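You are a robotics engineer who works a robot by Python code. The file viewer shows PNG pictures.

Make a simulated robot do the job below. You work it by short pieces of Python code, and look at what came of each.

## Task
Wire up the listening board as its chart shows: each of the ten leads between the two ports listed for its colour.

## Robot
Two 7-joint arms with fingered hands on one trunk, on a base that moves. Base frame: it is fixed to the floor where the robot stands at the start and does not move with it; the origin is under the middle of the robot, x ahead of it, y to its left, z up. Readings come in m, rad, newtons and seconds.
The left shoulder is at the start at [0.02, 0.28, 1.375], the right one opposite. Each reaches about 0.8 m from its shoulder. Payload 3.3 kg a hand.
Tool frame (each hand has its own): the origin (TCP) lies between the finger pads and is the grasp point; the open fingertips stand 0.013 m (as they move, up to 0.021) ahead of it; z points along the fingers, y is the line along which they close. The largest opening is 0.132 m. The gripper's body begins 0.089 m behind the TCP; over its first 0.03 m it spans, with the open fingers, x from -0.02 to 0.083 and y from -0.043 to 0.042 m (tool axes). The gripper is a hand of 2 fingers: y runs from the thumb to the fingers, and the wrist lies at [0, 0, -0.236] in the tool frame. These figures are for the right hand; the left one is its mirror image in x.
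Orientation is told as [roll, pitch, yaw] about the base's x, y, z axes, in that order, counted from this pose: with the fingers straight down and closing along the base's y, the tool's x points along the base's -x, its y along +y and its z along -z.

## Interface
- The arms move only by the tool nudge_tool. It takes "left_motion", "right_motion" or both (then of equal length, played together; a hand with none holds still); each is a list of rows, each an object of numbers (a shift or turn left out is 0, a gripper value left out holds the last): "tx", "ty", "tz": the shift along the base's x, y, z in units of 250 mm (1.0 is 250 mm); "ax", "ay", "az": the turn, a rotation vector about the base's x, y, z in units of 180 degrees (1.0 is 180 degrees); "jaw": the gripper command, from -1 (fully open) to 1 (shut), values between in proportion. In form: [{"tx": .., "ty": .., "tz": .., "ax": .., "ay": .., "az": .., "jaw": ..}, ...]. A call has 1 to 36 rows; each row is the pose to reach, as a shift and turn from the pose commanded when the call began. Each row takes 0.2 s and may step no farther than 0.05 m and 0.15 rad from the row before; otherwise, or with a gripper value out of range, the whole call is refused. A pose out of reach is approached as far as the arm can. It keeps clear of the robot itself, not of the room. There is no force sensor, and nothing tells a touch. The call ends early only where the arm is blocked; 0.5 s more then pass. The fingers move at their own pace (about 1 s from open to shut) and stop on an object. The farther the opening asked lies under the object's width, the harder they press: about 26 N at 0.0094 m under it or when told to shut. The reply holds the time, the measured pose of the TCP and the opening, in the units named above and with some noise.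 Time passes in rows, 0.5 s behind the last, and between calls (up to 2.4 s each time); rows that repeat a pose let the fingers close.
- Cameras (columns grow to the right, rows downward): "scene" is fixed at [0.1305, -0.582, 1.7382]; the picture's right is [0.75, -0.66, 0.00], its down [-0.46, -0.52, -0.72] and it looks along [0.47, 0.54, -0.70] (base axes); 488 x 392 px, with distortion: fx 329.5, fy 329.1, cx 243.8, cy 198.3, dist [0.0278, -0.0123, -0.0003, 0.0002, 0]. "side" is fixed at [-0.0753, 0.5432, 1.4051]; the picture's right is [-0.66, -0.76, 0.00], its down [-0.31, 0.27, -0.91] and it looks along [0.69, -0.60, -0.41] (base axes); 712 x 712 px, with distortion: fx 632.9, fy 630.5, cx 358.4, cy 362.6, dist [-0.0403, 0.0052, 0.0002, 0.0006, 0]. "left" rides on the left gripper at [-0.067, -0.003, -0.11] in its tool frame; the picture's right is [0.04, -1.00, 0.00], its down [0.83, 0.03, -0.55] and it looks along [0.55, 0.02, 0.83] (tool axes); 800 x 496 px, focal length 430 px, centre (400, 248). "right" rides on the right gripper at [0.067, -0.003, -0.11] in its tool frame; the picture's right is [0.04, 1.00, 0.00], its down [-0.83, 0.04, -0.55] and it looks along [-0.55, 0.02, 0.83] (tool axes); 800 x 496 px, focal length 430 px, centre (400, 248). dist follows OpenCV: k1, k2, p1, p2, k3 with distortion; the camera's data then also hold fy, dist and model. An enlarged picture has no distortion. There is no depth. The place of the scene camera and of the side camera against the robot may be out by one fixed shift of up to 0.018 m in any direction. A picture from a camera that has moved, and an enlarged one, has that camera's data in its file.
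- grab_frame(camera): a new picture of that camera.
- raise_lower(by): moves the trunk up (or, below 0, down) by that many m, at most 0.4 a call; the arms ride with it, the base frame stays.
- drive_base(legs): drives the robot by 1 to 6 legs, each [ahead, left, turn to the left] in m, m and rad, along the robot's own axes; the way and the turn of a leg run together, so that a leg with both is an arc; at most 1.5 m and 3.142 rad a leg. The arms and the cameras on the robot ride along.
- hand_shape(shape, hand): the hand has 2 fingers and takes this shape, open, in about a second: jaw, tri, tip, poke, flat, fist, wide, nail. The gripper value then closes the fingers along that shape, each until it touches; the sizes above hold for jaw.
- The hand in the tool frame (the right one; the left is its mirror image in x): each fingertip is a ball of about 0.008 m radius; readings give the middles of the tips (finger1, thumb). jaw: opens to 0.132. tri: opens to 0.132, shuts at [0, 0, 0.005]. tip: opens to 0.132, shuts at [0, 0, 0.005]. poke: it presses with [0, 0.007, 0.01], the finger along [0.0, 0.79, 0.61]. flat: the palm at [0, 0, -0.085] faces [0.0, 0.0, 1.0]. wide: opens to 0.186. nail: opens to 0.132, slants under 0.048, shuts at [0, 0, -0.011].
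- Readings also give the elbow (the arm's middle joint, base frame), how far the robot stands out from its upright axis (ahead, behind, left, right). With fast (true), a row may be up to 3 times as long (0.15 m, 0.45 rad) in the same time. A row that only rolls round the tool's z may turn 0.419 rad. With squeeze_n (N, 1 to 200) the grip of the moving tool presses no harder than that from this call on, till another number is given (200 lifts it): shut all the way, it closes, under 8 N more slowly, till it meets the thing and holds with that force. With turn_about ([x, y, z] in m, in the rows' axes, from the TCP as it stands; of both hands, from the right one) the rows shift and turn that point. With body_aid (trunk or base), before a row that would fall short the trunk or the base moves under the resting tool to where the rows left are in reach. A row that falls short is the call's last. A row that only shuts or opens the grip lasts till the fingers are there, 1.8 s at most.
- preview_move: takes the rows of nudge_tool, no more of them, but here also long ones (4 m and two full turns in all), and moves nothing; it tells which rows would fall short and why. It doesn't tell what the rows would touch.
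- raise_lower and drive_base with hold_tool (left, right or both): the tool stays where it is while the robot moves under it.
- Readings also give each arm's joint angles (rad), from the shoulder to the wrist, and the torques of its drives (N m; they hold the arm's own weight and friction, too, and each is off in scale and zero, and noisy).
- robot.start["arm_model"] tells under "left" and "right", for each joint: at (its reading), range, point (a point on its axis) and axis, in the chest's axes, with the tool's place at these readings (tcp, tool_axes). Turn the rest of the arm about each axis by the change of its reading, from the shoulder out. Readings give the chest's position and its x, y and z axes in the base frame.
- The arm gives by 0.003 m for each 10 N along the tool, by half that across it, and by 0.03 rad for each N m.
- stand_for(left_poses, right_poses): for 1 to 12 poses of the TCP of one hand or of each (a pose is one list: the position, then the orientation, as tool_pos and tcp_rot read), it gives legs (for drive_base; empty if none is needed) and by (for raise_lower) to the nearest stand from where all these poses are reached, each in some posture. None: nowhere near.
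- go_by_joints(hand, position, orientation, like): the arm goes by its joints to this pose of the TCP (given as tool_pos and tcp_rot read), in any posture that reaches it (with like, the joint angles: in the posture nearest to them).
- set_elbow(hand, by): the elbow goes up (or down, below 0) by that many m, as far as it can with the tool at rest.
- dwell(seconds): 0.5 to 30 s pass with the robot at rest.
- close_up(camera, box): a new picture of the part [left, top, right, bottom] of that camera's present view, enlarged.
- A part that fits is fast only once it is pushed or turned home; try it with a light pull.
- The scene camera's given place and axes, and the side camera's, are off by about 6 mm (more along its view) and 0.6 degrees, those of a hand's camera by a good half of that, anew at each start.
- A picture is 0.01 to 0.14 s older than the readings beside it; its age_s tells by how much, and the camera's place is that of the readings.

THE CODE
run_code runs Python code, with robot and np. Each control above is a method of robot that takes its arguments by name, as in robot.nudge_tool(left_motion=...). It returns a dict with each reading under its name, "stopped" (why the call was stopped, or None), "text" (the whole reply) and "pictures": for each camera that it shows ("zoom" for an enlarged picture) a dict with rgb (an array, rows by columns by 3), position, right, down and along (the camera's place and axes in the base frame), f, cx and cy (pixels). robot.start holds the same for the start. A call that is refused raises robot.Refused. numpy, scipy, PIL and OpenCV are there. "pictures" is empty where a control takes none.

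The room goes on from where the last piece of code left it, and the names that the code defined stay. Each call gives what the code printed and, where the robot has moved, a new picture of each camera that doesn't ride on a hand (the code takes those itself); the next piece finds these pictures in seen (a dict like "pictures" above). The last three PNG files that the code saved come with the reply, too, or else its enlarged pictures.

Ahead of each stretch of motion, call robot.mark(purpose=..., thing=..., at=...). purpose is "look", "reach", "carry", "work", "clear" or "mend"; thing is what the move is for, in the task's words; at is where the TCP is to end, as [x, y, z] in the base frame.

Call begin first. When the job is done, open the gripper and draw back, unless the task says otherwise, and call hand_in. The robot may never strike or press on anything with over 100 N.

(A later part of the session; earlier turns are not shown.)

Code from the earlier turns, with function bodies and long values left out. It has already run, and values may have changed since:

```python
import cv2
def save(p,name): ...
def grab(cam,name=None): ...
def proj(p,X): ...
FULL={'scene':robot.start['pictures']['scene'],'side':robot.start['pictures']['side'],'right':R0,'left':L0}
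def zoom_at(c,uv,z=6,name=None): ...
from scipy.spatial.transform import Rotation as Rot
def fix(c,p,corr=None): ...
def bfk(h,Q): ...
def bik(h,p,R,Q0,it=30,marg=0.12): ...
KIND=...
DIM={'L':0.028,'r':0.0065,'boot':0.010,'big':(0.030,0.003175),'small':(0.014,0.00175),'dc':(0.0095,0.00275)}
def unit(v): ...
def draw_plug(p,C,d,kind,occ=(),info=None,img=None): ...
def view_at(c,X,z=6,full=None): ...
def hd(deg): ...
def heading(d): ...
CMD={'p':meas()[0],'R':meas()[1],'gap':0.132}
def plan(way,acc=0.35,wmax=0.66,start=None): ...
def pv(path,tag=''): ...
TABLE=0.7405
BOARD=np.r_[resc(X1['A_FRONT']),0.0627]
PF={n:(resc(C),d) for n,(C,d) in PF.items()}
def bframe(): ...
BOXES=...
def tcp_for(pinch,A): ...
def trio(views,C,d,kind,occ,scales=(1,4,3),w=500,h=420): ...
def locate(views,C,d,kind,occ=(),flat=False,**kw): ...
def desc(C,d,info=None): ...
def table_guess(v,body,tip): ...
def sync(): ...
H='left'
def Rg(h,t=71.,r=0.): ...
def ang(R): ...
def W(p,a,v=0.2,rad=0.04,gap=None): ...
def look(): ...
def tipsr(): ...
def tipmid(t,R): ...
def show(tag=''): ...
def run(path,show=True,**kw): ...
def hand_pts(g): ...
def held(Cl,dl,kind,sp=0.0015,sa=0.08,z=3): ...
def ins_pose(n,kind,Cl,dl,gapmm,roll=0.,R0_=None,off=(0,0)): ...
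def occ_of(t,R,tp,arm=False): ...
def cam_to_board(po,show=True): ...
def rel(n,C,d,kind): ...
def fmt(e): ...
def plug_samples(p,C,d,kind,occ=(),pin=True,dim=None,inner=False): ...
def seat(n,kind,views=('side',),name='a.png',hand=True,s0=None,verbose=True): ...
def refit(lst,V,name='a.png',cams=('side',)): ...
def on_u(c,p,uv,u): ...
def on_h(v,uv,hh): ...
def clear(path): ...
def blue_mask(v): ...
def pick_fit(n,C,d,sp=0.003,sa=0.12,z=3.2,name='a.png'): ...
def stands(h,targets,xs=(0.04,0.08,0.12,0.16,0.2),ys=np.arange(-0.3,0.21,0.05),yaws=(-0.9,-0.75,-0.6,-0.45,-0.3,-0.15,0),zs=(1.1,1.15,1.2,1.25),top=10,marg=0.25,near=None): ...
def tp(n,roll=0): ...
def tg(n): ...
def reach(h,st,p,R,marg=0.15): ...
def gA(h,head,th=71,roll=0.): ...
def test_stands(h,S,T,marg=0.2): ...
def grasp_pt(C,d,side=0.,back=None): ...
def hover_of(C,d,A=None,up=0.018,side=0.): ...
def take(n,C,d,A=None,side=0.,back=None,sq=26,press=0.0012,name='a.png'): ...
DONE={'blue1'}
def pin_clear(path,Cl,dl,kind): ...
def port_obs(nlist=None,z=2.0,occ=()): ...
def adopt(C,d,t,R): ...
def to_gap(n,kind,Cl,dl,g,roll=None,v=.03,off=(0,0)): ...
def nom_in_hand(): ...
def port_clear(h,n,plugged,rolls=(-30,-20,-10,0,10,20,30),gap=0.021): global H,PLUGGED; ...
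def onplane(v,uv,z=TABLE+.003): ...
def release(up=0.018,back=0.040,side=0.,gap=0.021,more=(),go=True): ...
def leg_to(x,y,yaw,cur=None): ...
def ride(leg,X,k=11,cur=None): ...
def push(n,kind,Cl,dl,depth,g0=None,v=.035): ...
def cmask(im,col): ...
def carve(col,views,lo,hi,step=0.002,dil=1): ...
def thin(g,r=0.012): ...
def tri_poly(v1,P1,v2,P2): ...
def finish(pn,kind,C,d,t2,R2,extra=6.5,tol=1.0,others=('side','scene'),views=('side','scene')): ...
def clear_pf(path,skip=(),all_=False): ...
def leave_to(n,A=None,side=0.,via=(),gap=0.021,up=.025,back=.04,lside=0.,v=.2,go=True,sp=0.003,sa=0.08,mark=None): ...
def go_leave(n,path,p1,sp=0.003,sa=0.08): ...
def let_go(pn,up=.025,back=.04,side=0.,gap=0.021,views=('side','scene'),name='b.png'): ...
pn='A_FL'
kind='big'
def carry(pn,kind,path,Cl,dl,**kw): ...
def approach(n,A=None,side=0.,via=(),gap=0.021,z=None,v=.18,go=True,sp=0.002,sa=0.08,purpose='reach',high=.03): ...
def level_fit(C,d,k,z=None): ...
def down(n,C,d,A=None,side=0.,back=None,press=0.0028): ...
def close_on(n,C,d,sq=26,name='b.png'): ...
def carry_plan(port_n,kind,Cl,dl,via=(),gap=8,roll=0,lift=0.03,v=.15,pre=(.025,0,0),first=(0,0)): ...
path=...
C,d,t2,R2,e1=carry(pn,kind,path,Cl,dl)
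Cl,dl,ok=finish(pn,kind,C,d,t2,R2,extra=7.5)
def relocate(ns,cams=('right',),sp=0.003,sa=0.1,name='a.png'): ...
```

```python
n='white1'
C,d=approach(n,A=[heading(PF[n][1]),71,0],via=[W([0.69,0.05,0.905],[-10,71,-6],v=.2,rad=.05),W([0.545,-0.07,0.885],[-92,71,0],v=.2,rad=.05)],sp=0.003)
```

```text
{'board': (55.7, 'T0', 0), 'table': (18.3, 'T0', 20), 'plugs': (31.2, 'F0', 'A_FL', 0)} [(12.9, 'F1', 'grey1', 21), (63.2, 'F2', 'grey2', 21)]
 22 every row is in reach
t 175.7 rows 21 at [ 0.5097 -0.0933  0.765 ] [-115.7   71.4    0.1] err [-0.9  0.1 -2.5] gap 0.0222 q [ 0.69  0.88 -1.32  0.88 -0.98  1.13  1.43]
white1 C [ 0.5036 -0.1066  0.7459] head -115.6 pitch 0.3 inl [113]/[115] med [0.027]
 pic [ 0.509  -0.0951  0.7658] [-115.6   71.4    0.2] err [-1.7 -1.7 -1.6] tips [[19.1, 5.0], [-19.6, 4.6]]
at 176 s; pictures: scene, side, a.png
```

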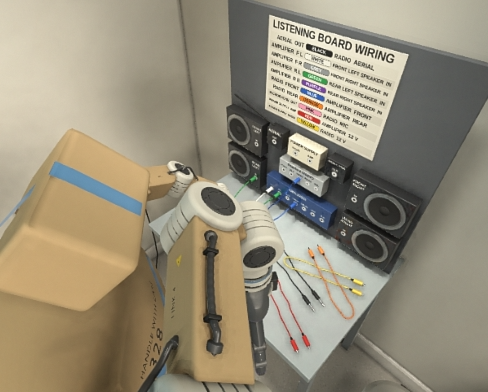

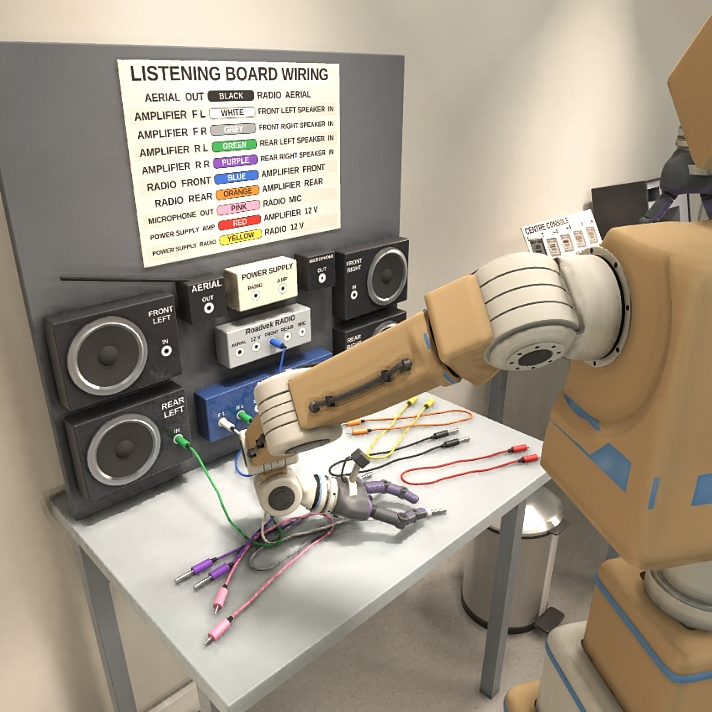

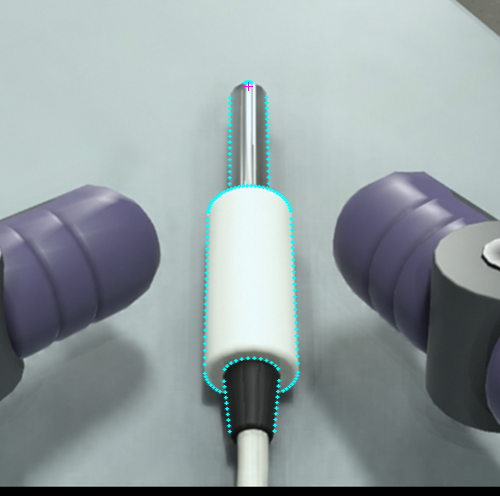

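```python
def grip(n,C,d,A=None,side=0.,back=None,press=0.0028,lim=1.8):
    C1,d1,up=down(n,C,d,A,side,back,press)
    if up>lim:
        run([(CMD['p']-[0,0,min(.002,(up-.6)/1000)],CMD['R'],CMD['gap'])]); C1,d1,info,t,R,v,occ=level_fit(C1,d1,KIND[n[:-1]]); up=(tipmid(t,R)-C1)[2]*1000; print('pad above axis now',round(up,1))
        if up>lim+.5: print('TOO HIGH'); return None,None
    return close_on(n,C1,d1)
Cl,dl=grip(n,C,d,A=[heading(d),71.5,0]); print(Cl,dl)
pn='S_FL'; kind='big'
path,ok=carry_plan(pn,kind,Cl,dl,via=[([0.54,-0.06,0.86],.17),([0.66,0.10,0.95],.88)],pre=(.025,0,0),v=.17)
```

```text
t 177.0 rows 4 at [ 0.5086 -0.097   0.7494] [-115.7   71.6   -0. ] err [-0.2  0.1  2.8] gap 0.0224 q [ 0.72  0.8  -1.45  0.75 -0.9   1.23  1.44]
down C [ 0.5044 -0.1053  0.7461] head -115.7 pitch 0.5 inl [112]/[115] med [0.025]
tip along -5.7 radial 20.4 up 1.4; tip along -5.8 radial 18.5 up 0.7; 
pad above axis 1.0 pad above table by pose 7.7 8.2
t 177.9 rows 2 at [ 0.5086 -0.0971  0.7496] [-115.7   71.6   -0. ] err [-0.2 -0.   3. ] gap 0.0077 q [ 0.72  0.8  -1.45  0.75 -0.9   1.23  1.44]
held C [ 0.5067 -0.1054  0.7461] head -115.1 pitch 0.8 inl [97]/[103] med [0.036]
tip along -4.4 radial 12.8 up 0.7; tip along -3.7 radial 14.6 up 1.6; 
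[-0.00037679  0.00061352  0.0095125 ] [-0.3288019   0.01096106  0.9443353 ]
{'board': (46.2, 'F0', 22), 'table': (38.6, 'T0', 0), 'plugs': (140.7, 'wrist', 'S_RL', 0)} pin (4.8, 24) seated (152.1, 'F0', 'S_RL', 0)
 25 every row is in reach
at 178 s; pictures: scene, side, b.png
```

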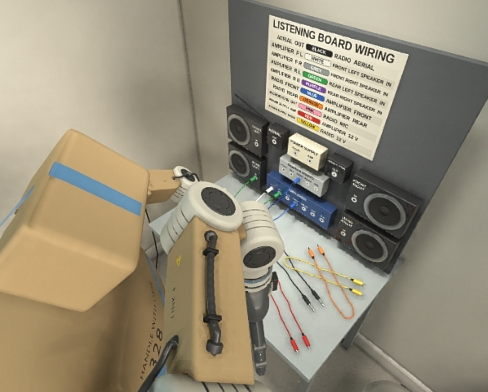

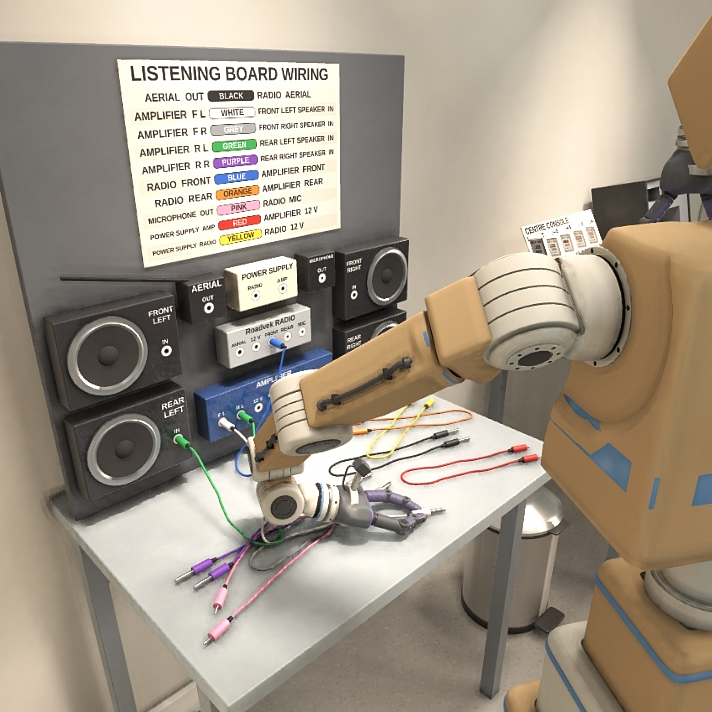

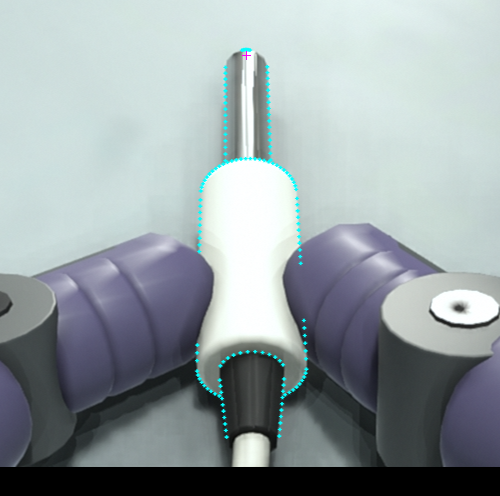

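```python
robot.mark(purpose='carry',thing='white lead to port FRONT LEFT SPEAKER IN',at=[float(x) for x in ins_pose(pn,kind,Cl,dl,-30)[0]])
t=CMD['p']; A0=ang(CMD['R'])
path=plan([W(t+[0,0,.007],A0,v=.04,rad=.003),W(t+[0,0,.03],A0,v=.07,rad=.02),W([0.54,-0.06,0.85],[-96,71,0],v=.17,rad=.05),W([0.61,0.03,0.89],[-42,71,0],v=.17)]); run(path)
Cl2,dl2,t,R,im=held(Cl,dl,kind); print(Cl2,dl2); save(im[:,150:650],'a.png')
```

```text
t 181.8 rows 16 at [0.6097 0.0305 0.8926] [-42.   70.9  -0.2] err [-0.3  0.5  2.6] gap 0.0097 q [-0.87  0.63  0.59  2.09 -0.37  0.09  2.32]
C [0.6176 0.0235 0.8882] head -42.8 pitch 0.4 inl [94]/[102] med [0.023] {0: 0.04, 1: 0.01, 2: 0.0, 3: -0.01, 4: -0.08, 5: -0.01, 6: -0.14}
tip along -5.7 radial 12.0 up 2.2; tip along -6.6 radial 12.1 up 2.9; 
[0.00090348 0.00040985 0.01122653] [-0.33603665 -0.01108258  0.94178371]
at 182 s; pictures: scene, side, a.png
```

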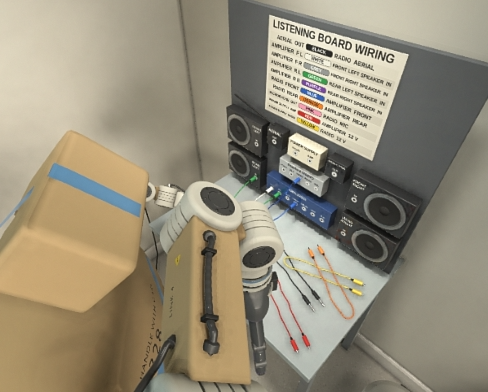

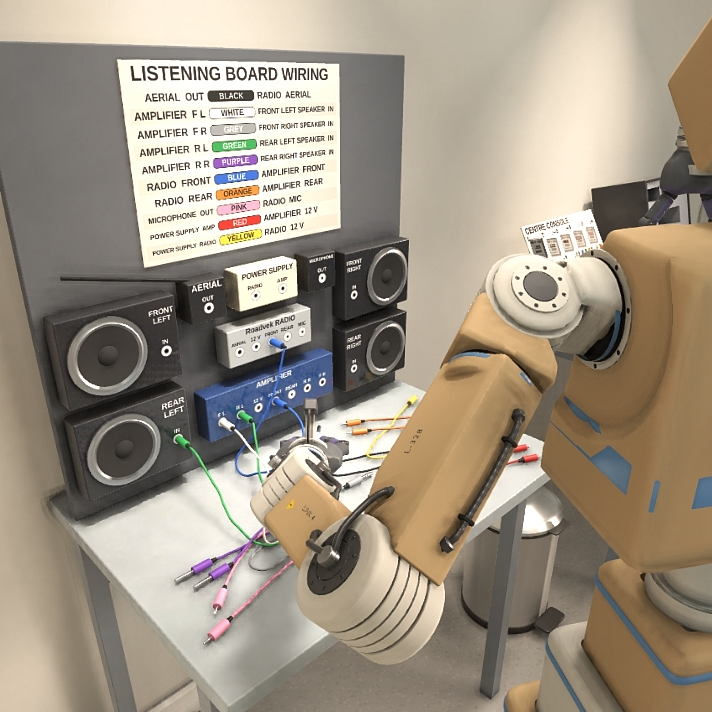

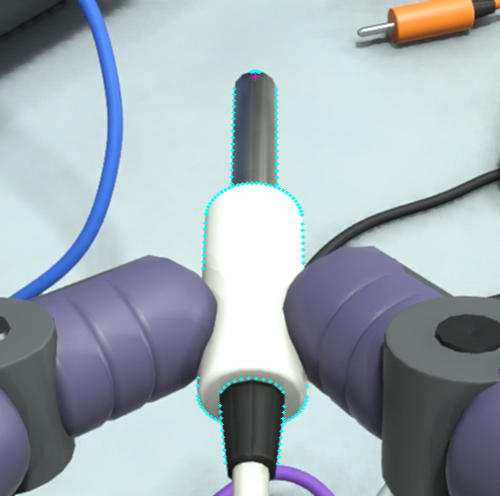

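```python
def onward(port_n,kind,Cl,dl,via=(),gap=8,roll=0,v=.17,pre=(.025,0,0)):
    b,M=bframe(); t,R=sync(); R0=Rot.from_rotvec(np.radians(roll)*M[0]).as_matrix()@Rg(np.degrees(BOARD[3]),71,0)
    pi,Ri=ins_pose(port_n,kind,Cl,dl,gap,R0_=R0); Ai=ang(Ri); A0=ang(R); Ai[0]=A0[0]+(Ai[0]-A0[0]+180)%360-180
    way=[W(p_,A0+(Ai-A0)*f,v=v,rad=.05) for p_,f in via]+[W(pi-pre[0]*M[0]+pre[1]*M[1]+pre[2]*M[2],Ai,v=v,rad=.02),W(pi,Ai,v=.05)]
    path=plan(way); pe,Re=ins_pose(port_n,kind,Cl,dl,-DIM[kind][0]*1000,R0_=Ri); print(clear(path),'pin',pin_clear(path,Cl,dl,kind),'seated',clear([(pe,Re,.013),(pe,Re,.021)]).get('plugs')); ok=pv(path[:36]); return path,ok
Cl=(Cl+Cl2)/2; dl=unit(dl+dl2)
path,ok=onward(pn,kind,Cl,dl,via=[([0.68,0.11,0.965],.8)]); assert ok
C,d,t2,R2,e1=carry(pn,kind,path,Cl,dl)
```

```text
{'board': (46.7, 'T0', 11), 'table': (146.8, 'T0', 0), 'plugs': (149.6, 'F0', 'S_RL', 6)} pin (4.8, 11) seated (153.1, 'F0', 'S_RL', 0)
 12 every row is in reach
t 184.8 rows 12 at [0.772  0.1574 1.011 ] [ 3.3 70.6 -0.1] err [ 1.   2.2 -2. ] gap 0.0 q [-0.45  0.87  0.63  2.1  -0.32 -0.86  2.76]
ports ['R_AER', 'R_12', 'S_FL'] cam shift [ 0.2 -0.4 -1.2 -0.1  0.1  0.1] rms 0.1
hand only: gap 8.8 left -0.35 up 8.75 yaw -1.6 pitch 11.8 [32] [34]
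joint:     gap 8.7 left -0.14 up 8.66 yaw -2.4 pitch 11.2 [24, 1, 1] [34, 5, 8] [0.051, 0.181, 0.666]
tip along -4.9 radial 4.0 up 2.1; tip along -5.3 radial 6.1 up 2.4;
at 185 s; pictures: scene, side, a.png
```

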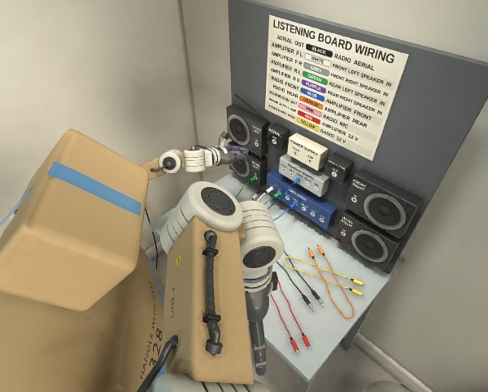

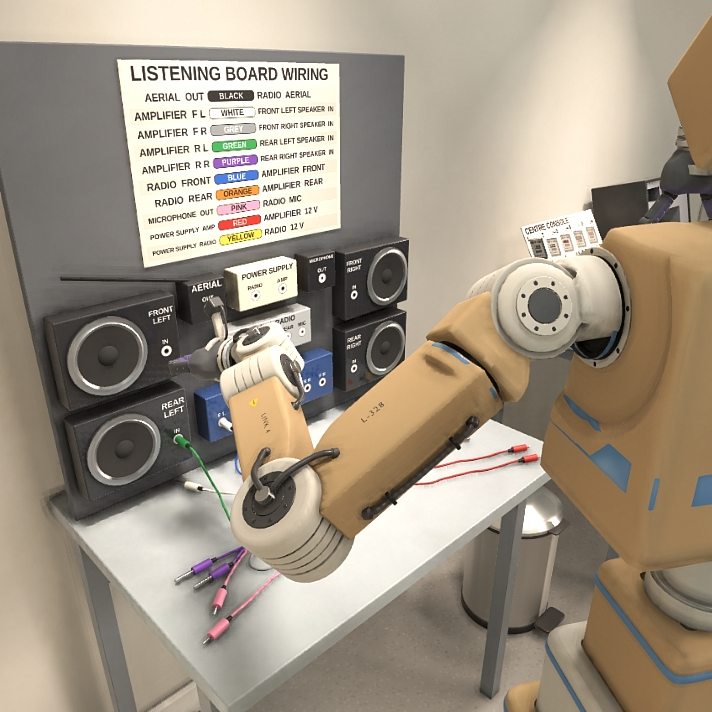

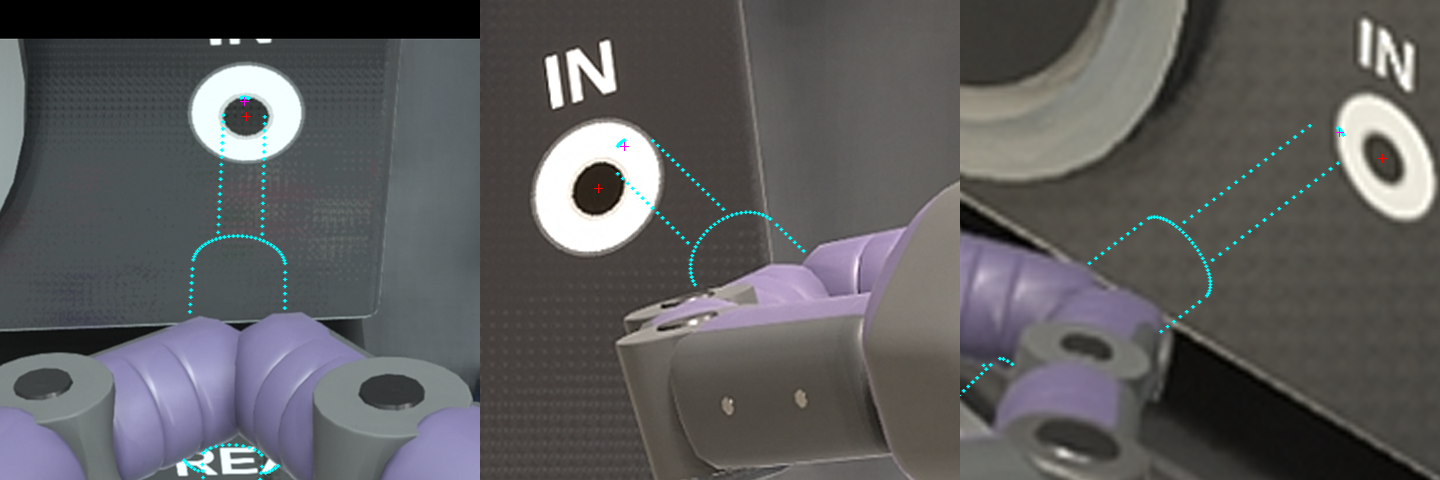

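```python
V=view_at('side',np.array([0.76,0.12,TABLE]),4); save(V['rgb'],'a.png'); save(FULL['left']['rgb'],'b.png')
```

```text
at 185 s; pictures: a.png, b.png
```

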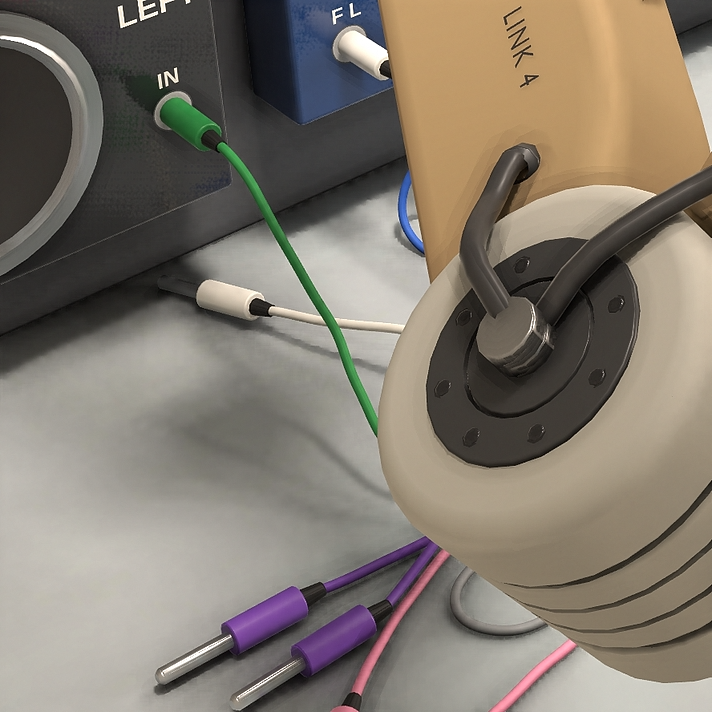

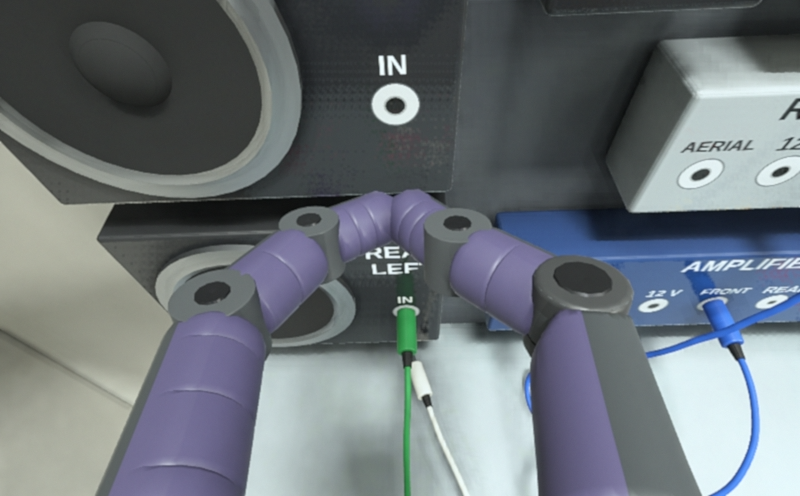

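```python
def drift_of(h,Q,T):
    """integral of Jdot*qdot at the pinch, in the tool frame, along joint samples Q spread over time T"""
    from scipy.interpolate import CubicSpline
    from scipy.ndimage import gaussian_filter1d
    tt=np.linspace(0,T,len(Q)); ts=np.linspace(0,T,200); q=gaussian_filter1d(CubicSpline(tt,Q)(ts),0.1/T*200,axis=0,mode='nearest'); qd=np.gradient(q,ts,axis=0); e=0.02
    f=lambda q:bfk(h,q)[0]; a=(f(q+e*qd)-2*f(q)+f(q-e*qd))/e**2; Tt=bfk(h,q)[1]; al=np.einsum('ni,nij->nj',a,Tt)
    return -al.sum(0)*(ts[1]-ts[0])
def approx(q0,q1,rows,h='left'):
    s=np.linspace(0,1,25); s=s*s*(3-2*s)*.6+s*.4; q0=np.array(q0);q1=np.array(q1); Q=q0+s[:,None]*(q1-q0); x,T,_,_=bfk(h,np.array([q0,q1]))
    P=x[0]+s[:,None]*(x[1]-x[0]); rv=Rot.from_matrix(T[1]@T[0].T).as_rotvec(); Rs=Rot.from_rotvec(s[:,None]*rv).as_matrix()@T[0]
    Q,e=bik(h,P,Rs,Q,marg=0.0); D=drift_of(h,Q,rows*.2); dn=np.array([.945,0,.326]); fw=np.array([-.326,0,.945]); return 'down %.3f fwd %.3f'%(D@dn,D@fw)
for nm,q0,q1,rows in [('blue2',[-0.52,0.54,0.13,1.42,0.44,-0.03,2.39],[-0.18,0.1,0.15,2.45,0.93,-0.95,1.09],15),
 ('green2',[-0.55,0.63,0.09,1.43,0.18,0.25,2.31],[-0.37,0.68,0.2,1.69,0.21,-0.43,2.35],9),
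 ('green1',[-0.26,0.12,-0.12,1.59,0.75,-0.19,1.83],[-0.03,0.33,-0.04,1.7,0.53,-0.58,1.84],11),
 ('white2 DROP',[0.83,0.75,-1.56,0.64,-0.88,1.25,1.45],[-0.12,0.34,0.26,1.74,0.11,-0.58,2.14],22),
 ('white2',[-0.05,-0.11,-0.01,1.4,0.78,-0.06,1.67],[-0.16,0.39,0.17,1.72,0.22,-0.48,2.17],12),
 ('white1 a',[0.72,0.8,-1.45,0.75,-0.9,1.23,1.44],[-0.87,0.63,0.59,2.09,-0.37,0.09,2.32],16),
 ('white1 b DROP',[-0.87,0.63,0.59,2.09,-0.37,0.09,2.32],[-0.45,0.87,0.63,2.1,-0.32,-0.86,2.76],12)]:
    print(nm,approx(q0,q1,rows))
F=onplane(V,(202,294),TABLE+.0065); Bk=onplane(V,(255,306),TABLE+.0065); d0=unit(F-Bk); C0=(F+Bk)/2
w=view_at('side',C0,6); C,d,info=locate([w],C0,d0,'big',(),flat=True,sp=0.002,sa=0.1); print(desc(C,d,info)); save(draw_plug(w,C,d,'big',()),'a.png'); print(BOXES)
```

```text
blue2 down -0.027 fwd 0.091
green2 down 0.020 fwd 0.050
green1 down 0.022 fwd 0.020
white2 DROP down 0.159 fwd 0.449
white2 down 0.028 fwd 0.046
white1 a down 0.211 fwd 0.377
white1 b DROP down 0.081 fwd 0.079
C [0.825  0.1495 0.7459] head 26.8 pitch -0.5 inl [85]/[110] med [0.037]
[(-149, 149, -31, 55), (-95, 95, 99, 168), (186, 360, -60, 92), (-360, -186, -60, 92), (186, 360, 112, 262), (-360, -186, 112, 262), (-62, 62, 197, 262), (92, 160, 197, 262), (-160, -92, 197, 262)]
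at 185 s; pictures: a.png
```

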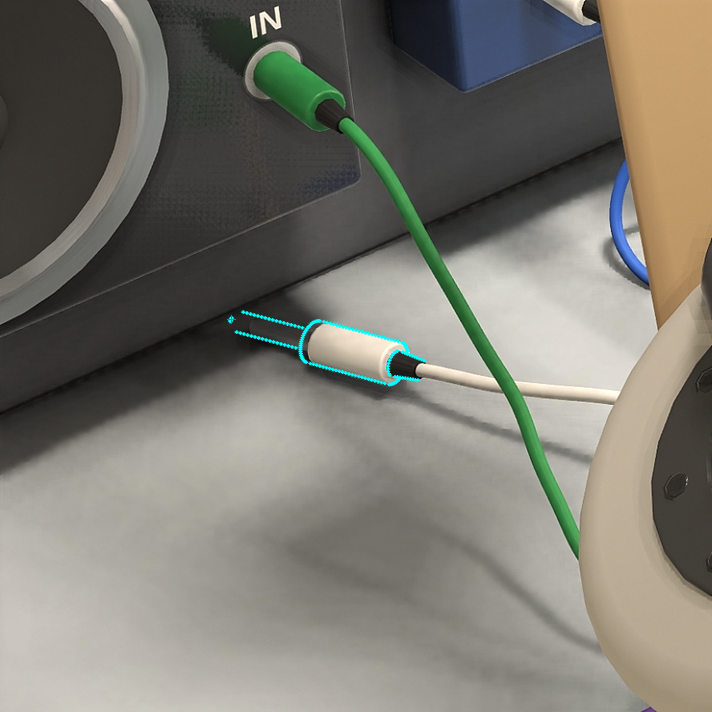

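```python
n='white1'; PF[n]=(C-0.001*d,d); C,d=PF[n]; A=[24,71.5,0]; t,R=sync()
ph,A=hover_of(C,d,A,up=.016); p1=tcp_for(grasp_pt(C,d),A)
path=plan([W([0.735,0.115,0.90],[18,71,0],v=.18,rad=.05,gap=0.021),W(ph-.05*hd(24)+[0,0,.012],A,v=.12,rad=.025),W(ph,A,v=.06)]); print(clear(path),clear([(p1,Rg(*A),.021)]),clear_pf(path,[n])); ok=pv(path+[(p1,Rg(*A),.021)])
assert ok
robot.mark(purpose='mend',thing='white plug that slipped out',at=[float(x) for x in p1]); run(path)
for c in ('side','scene'): FULL[c]=grab(c)
C,d,info=pick_fit(n,C,d,sp=.003,sa=.1,z=2.4); t,R=show(); save(FULL['left']['rgb'],'b.png')
```

```text
{'board': (14.6, 'T0', 13), 'table': (16.3, 'T0', 13), 'plugs': (40.2, 'F0', 'S_RL', 6)} {'board': (27.3, 'T0', 0), 'table': (0.3, 'T0', 0), 'plugs': (42.4, 'cam', 'S_RL', 0)} [(86.5, 'wrist', 'grey1', 10), (90.7, 'wrist', 'grey2', 13)]
 15 every row is in reach
t 188.2 rows 14 at [0.81   0.143  0.7653] [24.3 71.4 -0.2] err [ 0.5  0.1 -0.1] gap 0.0208 q [ 0.18  0.38 -0.13  1.04  0.72 -0.35  2.17]
white1 C [0.8388 0.1531 0.7459] head 41.6 pitch 0.0 inl [44]/[50] med [0.011]
 pic [0.8094 0.1421 0.7652] [24.2 71.4 -0.2] err [-0.1 -0.8 -0.2] tips [[18.5, 5.1], [-19.1, 5.2]]
at 190 s; pictures: scene, side, a.png, b.png
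```

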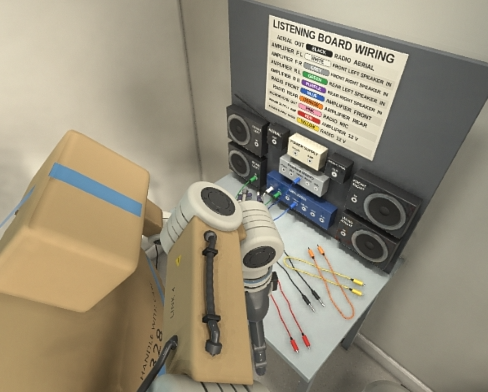

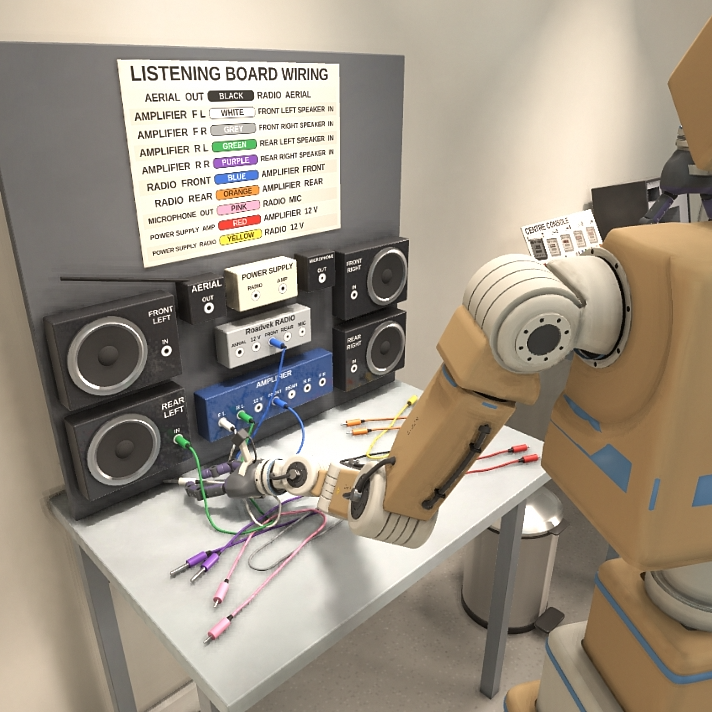

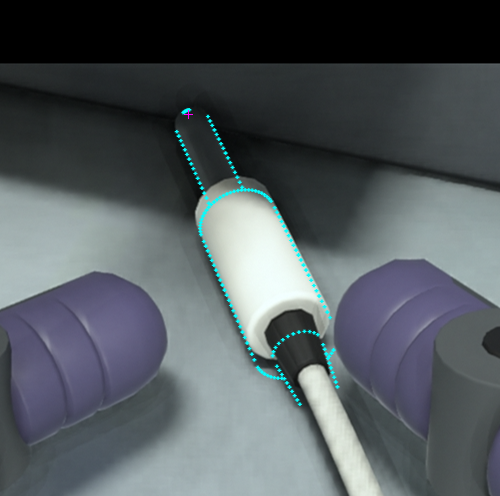

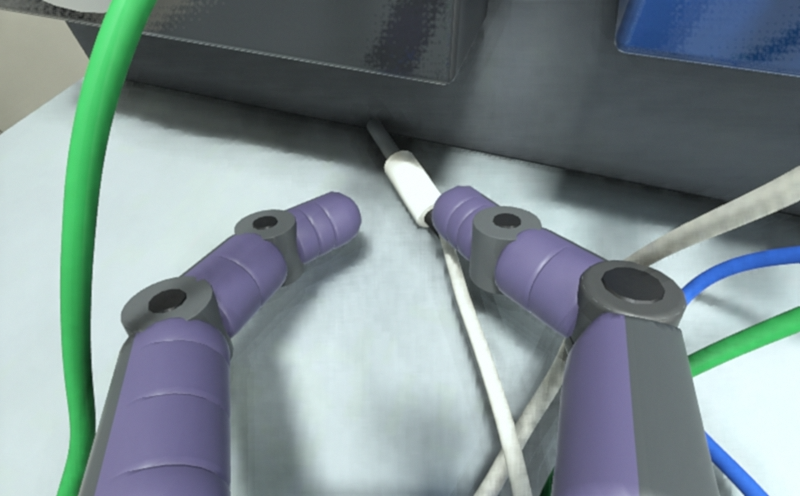

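```python
for c in ('side','scene'): FULL[c]=grab(c)
p,t,R=look(); occ=occ_of(t,R,tipsr()); v=view_at(H,C,2.4); w=view_at('side',C,6)
save(np.hstack([v['rgb'][:,100:700],w['rgb'][108:604]]),'a.png')
```

```text
at 190 s; pictures: a.png
```

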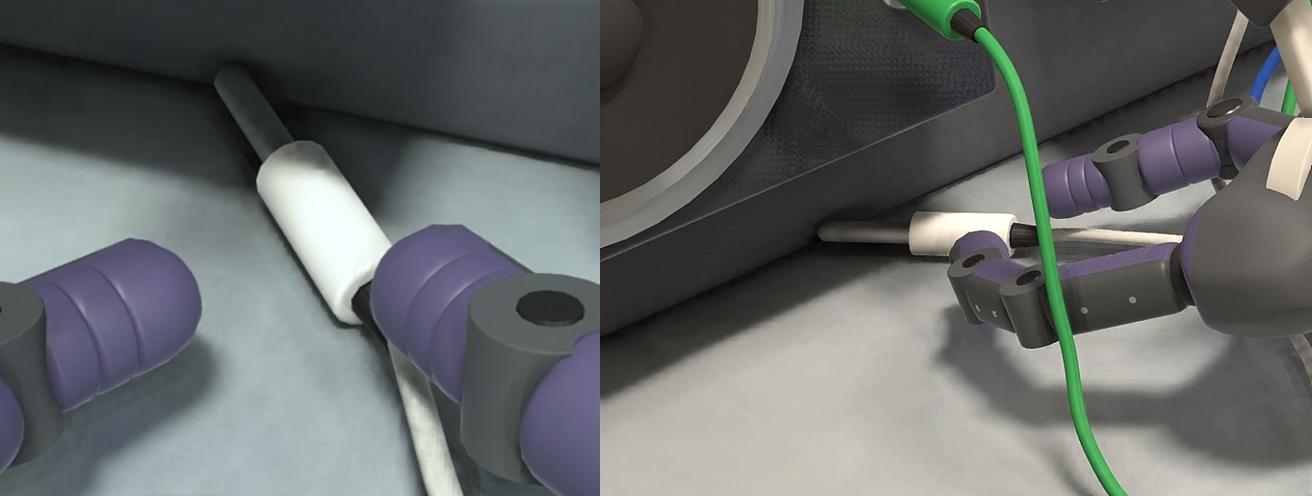

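```python
C0,d0=table_guess(v,(425,235),(332,80)); print(C0,heading(d0))
C,d,info=locate([v,w],C0,d0,'big',occ,sp=0.002,sa=0.1); print(desc(C,d,info)); save(np.hstack([draw_plug(v,C,d,'big',occ)[:,100:700],draw_plug(w,C,d,'big',occ)[108:604]]),'a.png')
for hh in (24,32,40,46):
  for bk in (.006,.008):
    A=[hh,71.5,0]; p1=tcp_for(grasp_pt(C,unit(d*[1,1,0]),0,bk),A); print(hh,bk,clear([(p1,Rg(*A),.021)]),clear([(p1+[0,0,.016],Rg(*A),.021)])['board'])
```

```text
[0.84295988 0.15068855 0.7459019 ] 45.42271909277022
C [0.8441 0.1504 0.7462] head 47.4 pitch 0.1 inl [69, 54]/[85, 75] med [0.016, 0.067]
24 0.006 {'board': (16.7, 'T0', 0), 'table': (0.3, 'T0', 0), 'plugs': (27.7, 'cam', 'S_RL', 0)} (9.2, 'F0', 0)
24 0.008 {'board': (18.2, 'T0', 0), 'table': (0.3, 'T0', 0), 'plugs': (29.0, 'cam', 'A_FL', 0)} (9.5, 'F0', 0)
32 0.006 {'board': (14.4, 'T0', 0), 'table': (0.3, 'T0', 0), 'plugs': (17.5, 'cam', 'A_FL', 0)} (9.8, 'F0', 0)
32 0.008 {'board': (15.9, 'T0', 0), 'table': (0.3, 'T0', 0), 'plugs': (17.5, 'cam', 'A_FL', 0)} (10.3, 'F0', 0)
40 0.006 {'board': (12.3, 'T0', 0), 'table': (0.3, 'T0', 0), 'plugs': (5.7, 'cam', 'A_FL', 0)} (10.6, 'F0', 0)
40 0.008 {'board': (13.7, 'T0', 0), 'table': (0.3, 'T0', 0), 'plugs': (5.9, 'cam', 'A_FL', 0)} (10.9, 'F0', 0)
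46 0.006 {'board': (10.8, 'T0', 0), 'table': (0.3, 'T0', 0), 'plugs': (-3.2, 'cam', 'A_FL', 0)} (10.7, 'T0', 0)
46 0.008 {'board': (12.2, 'T0', 0), 'table': (0.3, 'T0', 0), 'plugs': (-2.9, 'cam', 'A_FL', 0)} (11.2, 'T0', 0)
at 190 s; pictures: a.png
```

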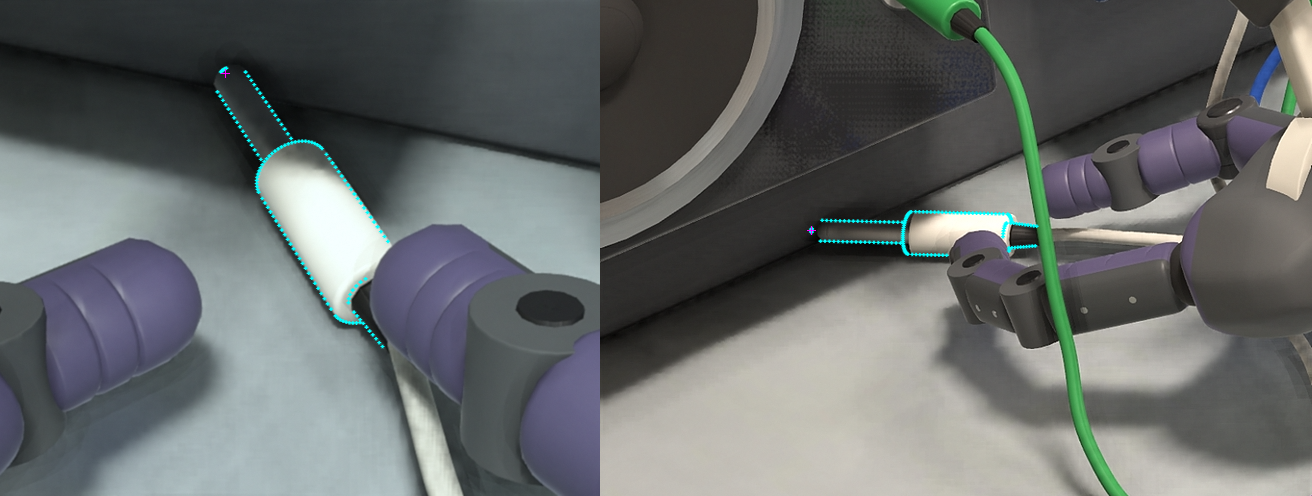

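```python
PF[n]=(C,unit(d*[1,1,0])); C,d=PF[n]; t,R=sync(); ph,A=hover_of(C,d,[37,71.5,0],up=.013)
path=plan([W(ph,A,v=.04)]); print(clear(path)); assert pv(path); run(path)
for c in ('side','scene'): FULL[c]=grab(c)
C,d,info=pick_fit(n,C,d,sp=.003,sa=.1,z=2.4); t,R=show(); save(FULL['left']['rgb'],'b.png')
```

```text
{'board': (13.2, 'T0', 2), 'table': (13.3, 'T0', 8), 'plugs': (15.0, 'cam', 'A_FL', 8)}
 9 every row is in reach
t 191.9 rows 9 at [0.8339 0.1363 0.7618] [36.6 71.7 -0.3] err [ 2.1 -4.2 -0.6] gap 0.0214 q [ 0.64  0.22 -0.1   0.32  0.85 -0.14  2.25]
white1 C [0.8476 0.156  0.7459] head 46.3 pitch -0.0 inl [9]/[9] med [0.01]
 pic [0.8327 0.1366 0.762 ] [36.7 71.6 -0.3] err [ 0.9 -3.9 -0.5] tips [[18.5, 5.1], [-17.8, 3.5]]
at 194 s; pictures: scene, side, a.png, b.png
```

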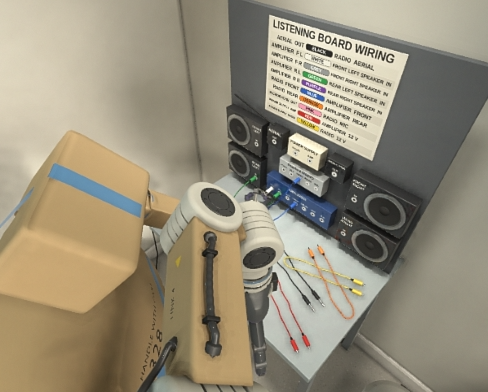

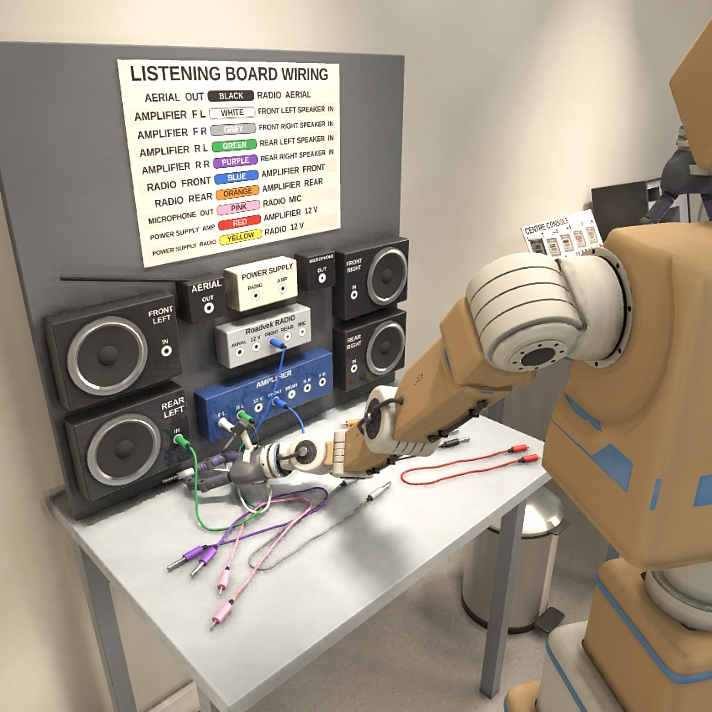

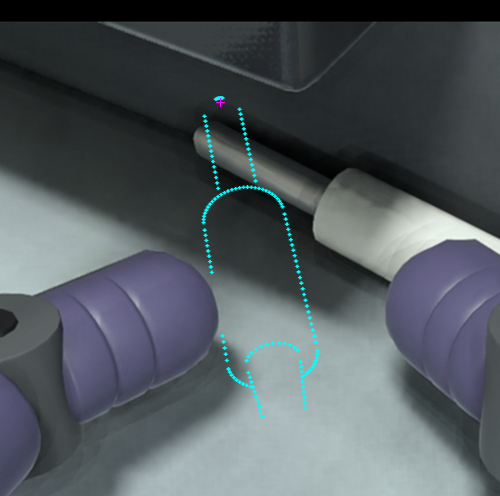

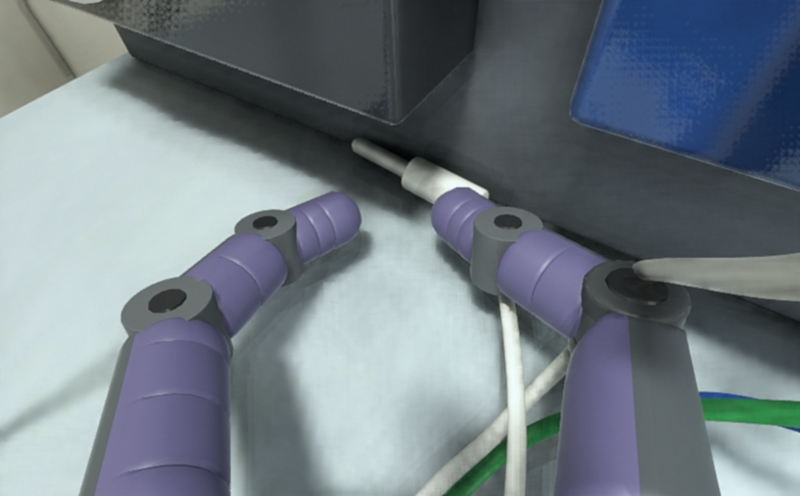

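```python
for c in ('side','scene'): FULL[c]=grab(c)
p,t,R=look(); Vh=fix(H,p)
for uv in [(356,145),(410,172),(480,200),(505,300),(512,350),(515,400),(515,480)]: print(uv,onplane(Vh,uv,TABLE+.004).round(4))
v=fix(H,zoom_at(H,(500,340),1.8)); w=view_at('side',np.array([0.79,0.11,0.76]),5); s=view_at('scene',np.array([0.82,0.1,0.76]),6)
save(v['rgb'],'a.png'); save(w['rgb'],'b.png'); save(s['rgb'],'c.png')
```

```text
(356, 145) [0.8738 0.1867 0.7434]
(410, 172) [0.8728 0.1583 0.7434]
(480, 200) [0.8748 0.128  0.7434]
(505, 300) [0.8417 0.1005 0.7434]
(512, 350) [0.828  0.0912 0.7434]
(515, 400) [0.8157 0.0841 0.7434]
(515, 480) [0.7986 0.0755 0.7434]
at 194 s; pictures: a.png, b.png, c.png
```

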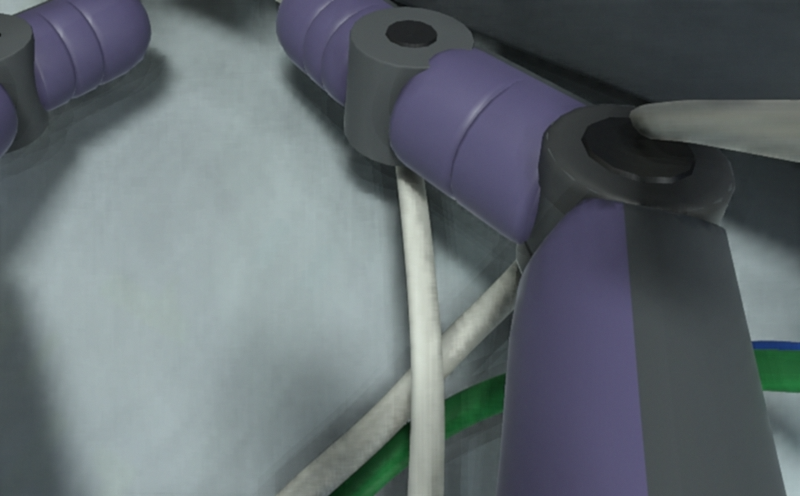

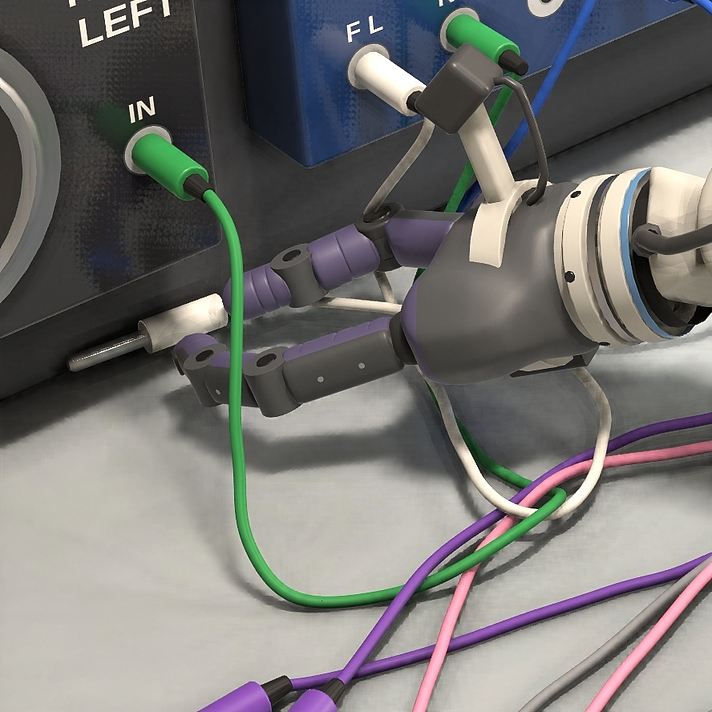

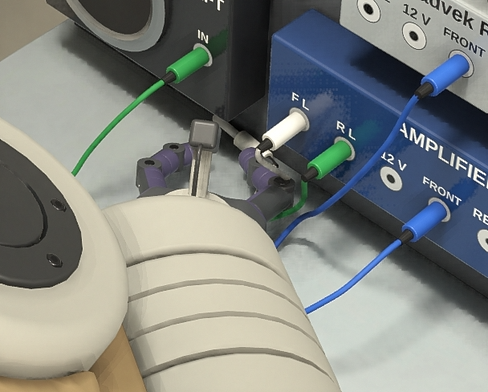

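```python
t,R=sync()
path=plan([W([0.808,0.135,0.764],[25,71.5,0],v=.04,rad=.01),W([0.775,0.12,0.768],[20,71.5,0],v=.05)]); print(clear(path)); assert pv(path); run(path)
robot.dwell(seconds=0.8)
for c in ('side','scene'): FULL[c]=grab(c)
p,t,R=look(); Vh=fix(H,p); save(p['rgb'],'a.png'); w=view_at('side',np.array([0.78,0.11,0.76]),4.5); save(w['rgb'],'b.png')
```

```text
{'board': (14.2, 'F0', 0), 'table': (13.5, 'F0', 0), 'plugs': (15.8, 'cam', 'A_FL', 0)}
 12 every row is in reach
t 197.1 rows 12 at [0.7712 0.1234 0.7694] [20.4 71.1  0.6] err [-3.8  3.4  1.4] gap 0.0224 q [ 0.02  0.39 -0.16  1.28  0.77 -0.41  2.1 ]
at 199 s; pictures: scene, side, a.png, b.png
```

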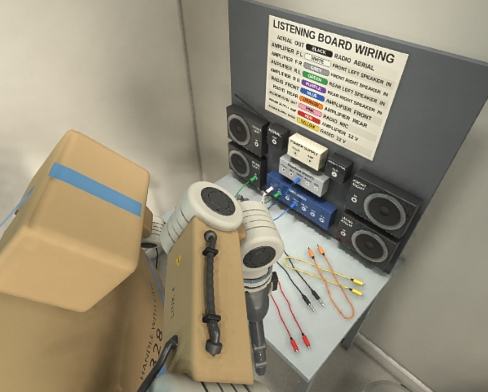

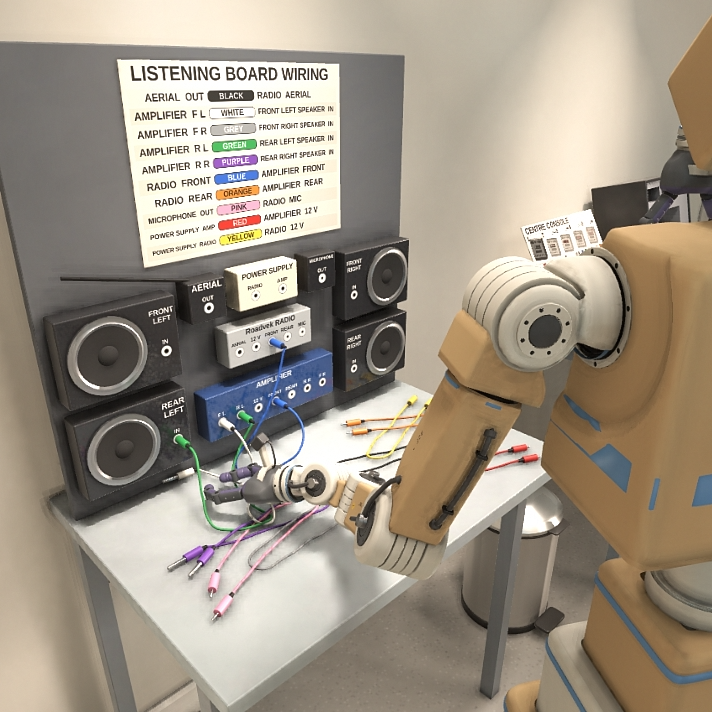

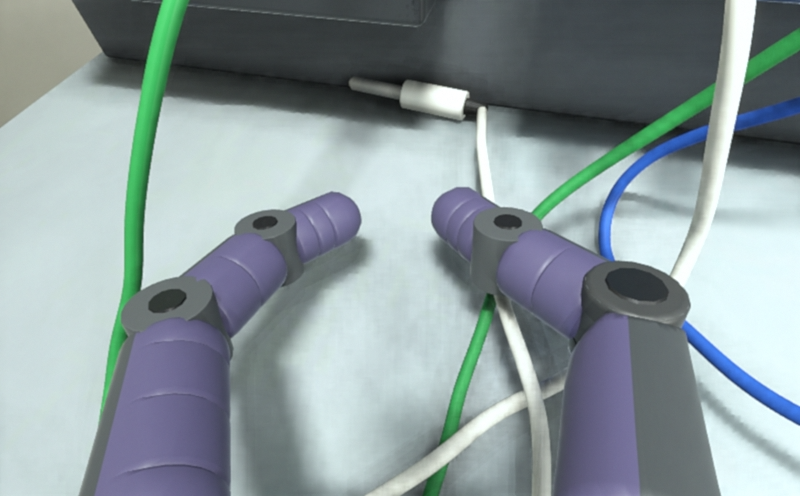

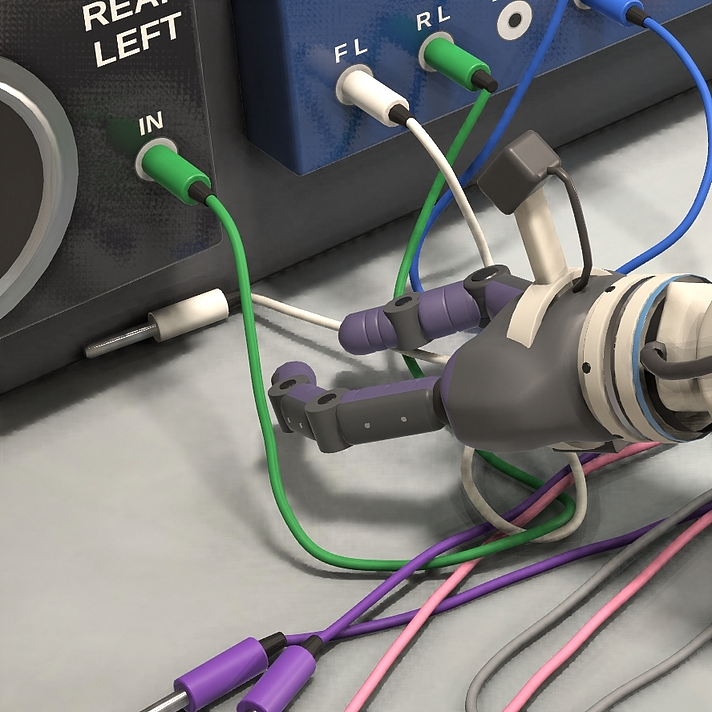

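```python
B=tri_poly(w,[(250,297),(290,311),(340,328),(430,355),(450,362)],Vh,[(482,110),(481,130),(483,160),(487,190),(501,305)]); print(B.round(4))
for uv in [(482,110),(481,130),(483,160),(487,190),(501,305)]: print(uv,onplane(Vh,uv,TABLE+.002).round(4))
print(tri_poly(w,[(488,95),(460,140),(425,210),(405,280),(402,320),(410,365),(420,380)],Vh,[(790,42),(720,95),(640,140),(580,180),(540,213),(488,305),(460,390)]).round(3))
```

```text
[[0.8591 0.1172 0.7517 0.0018]
 [0.8448 0.1143 0.7521 0.    ]
 [0.8244 0.1089 0.7543 0.    ]
 [0.808  0.1038 0.7555 0.0001]
 [0.7601 0.0896 0.7612 0.0002]]
(482, 110) [0.8738 0.1196 0.7414]
(481, 130) [0.8589 0.1165 0.7414]
(483, 160) [0.8393 0.111  0.7414]
(487, 190) [0.8223 0.1054 0.7414]
(501, 305) [0.7722 0.0893 0.7414]
[[0.799 0.05  0.82  0.   ]
 [0.81  0.052 0.802 0.   ]
 [0.801 0.066 0.791 0.   ]
 [0.791 0.078 0.783 0.   ]
 [0.784 0.086 0.775 0.   ]
 [0.765 0.093 0.751 0.   ]
 [0.68  0.09  0.913 0.01 ]]
at 199 s; pictures: none, as the robot has not moved
```

```python
X=np.array([0.845,0.114,0.75]); v=view_at(H,X,4); w=view_at('side',X,12)
def centre_line(v,P,half=25):
    im=cv2.GaussianBlur(v['rgb'].astype(np.float32),(0,0),1.5); f=im[...,0]-im[...,2]*0.8; out=[]; P=np.array(P,float)
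    return f
for z in (0.746,0.75,0.754): print(z,[proj(w,onplane(Vh,uv,z)).round() for uv in [(482,112),(481,130),(483,160)]])
save(np.hstack([v['rgb'][:,200:600],w['rgb'][108:604]]),'a.png')
```

```text
0.746 [array([274., 326.]), array([328., 355.]), array([417., 395.])]
0.75 [array([294., 318.]), array([346., 346.]), array([433., 385.])]
0.754 [array([314., 310.]), array([365., 337.]), array([449., 375.])]
at 199 s; pictures: a.png
```

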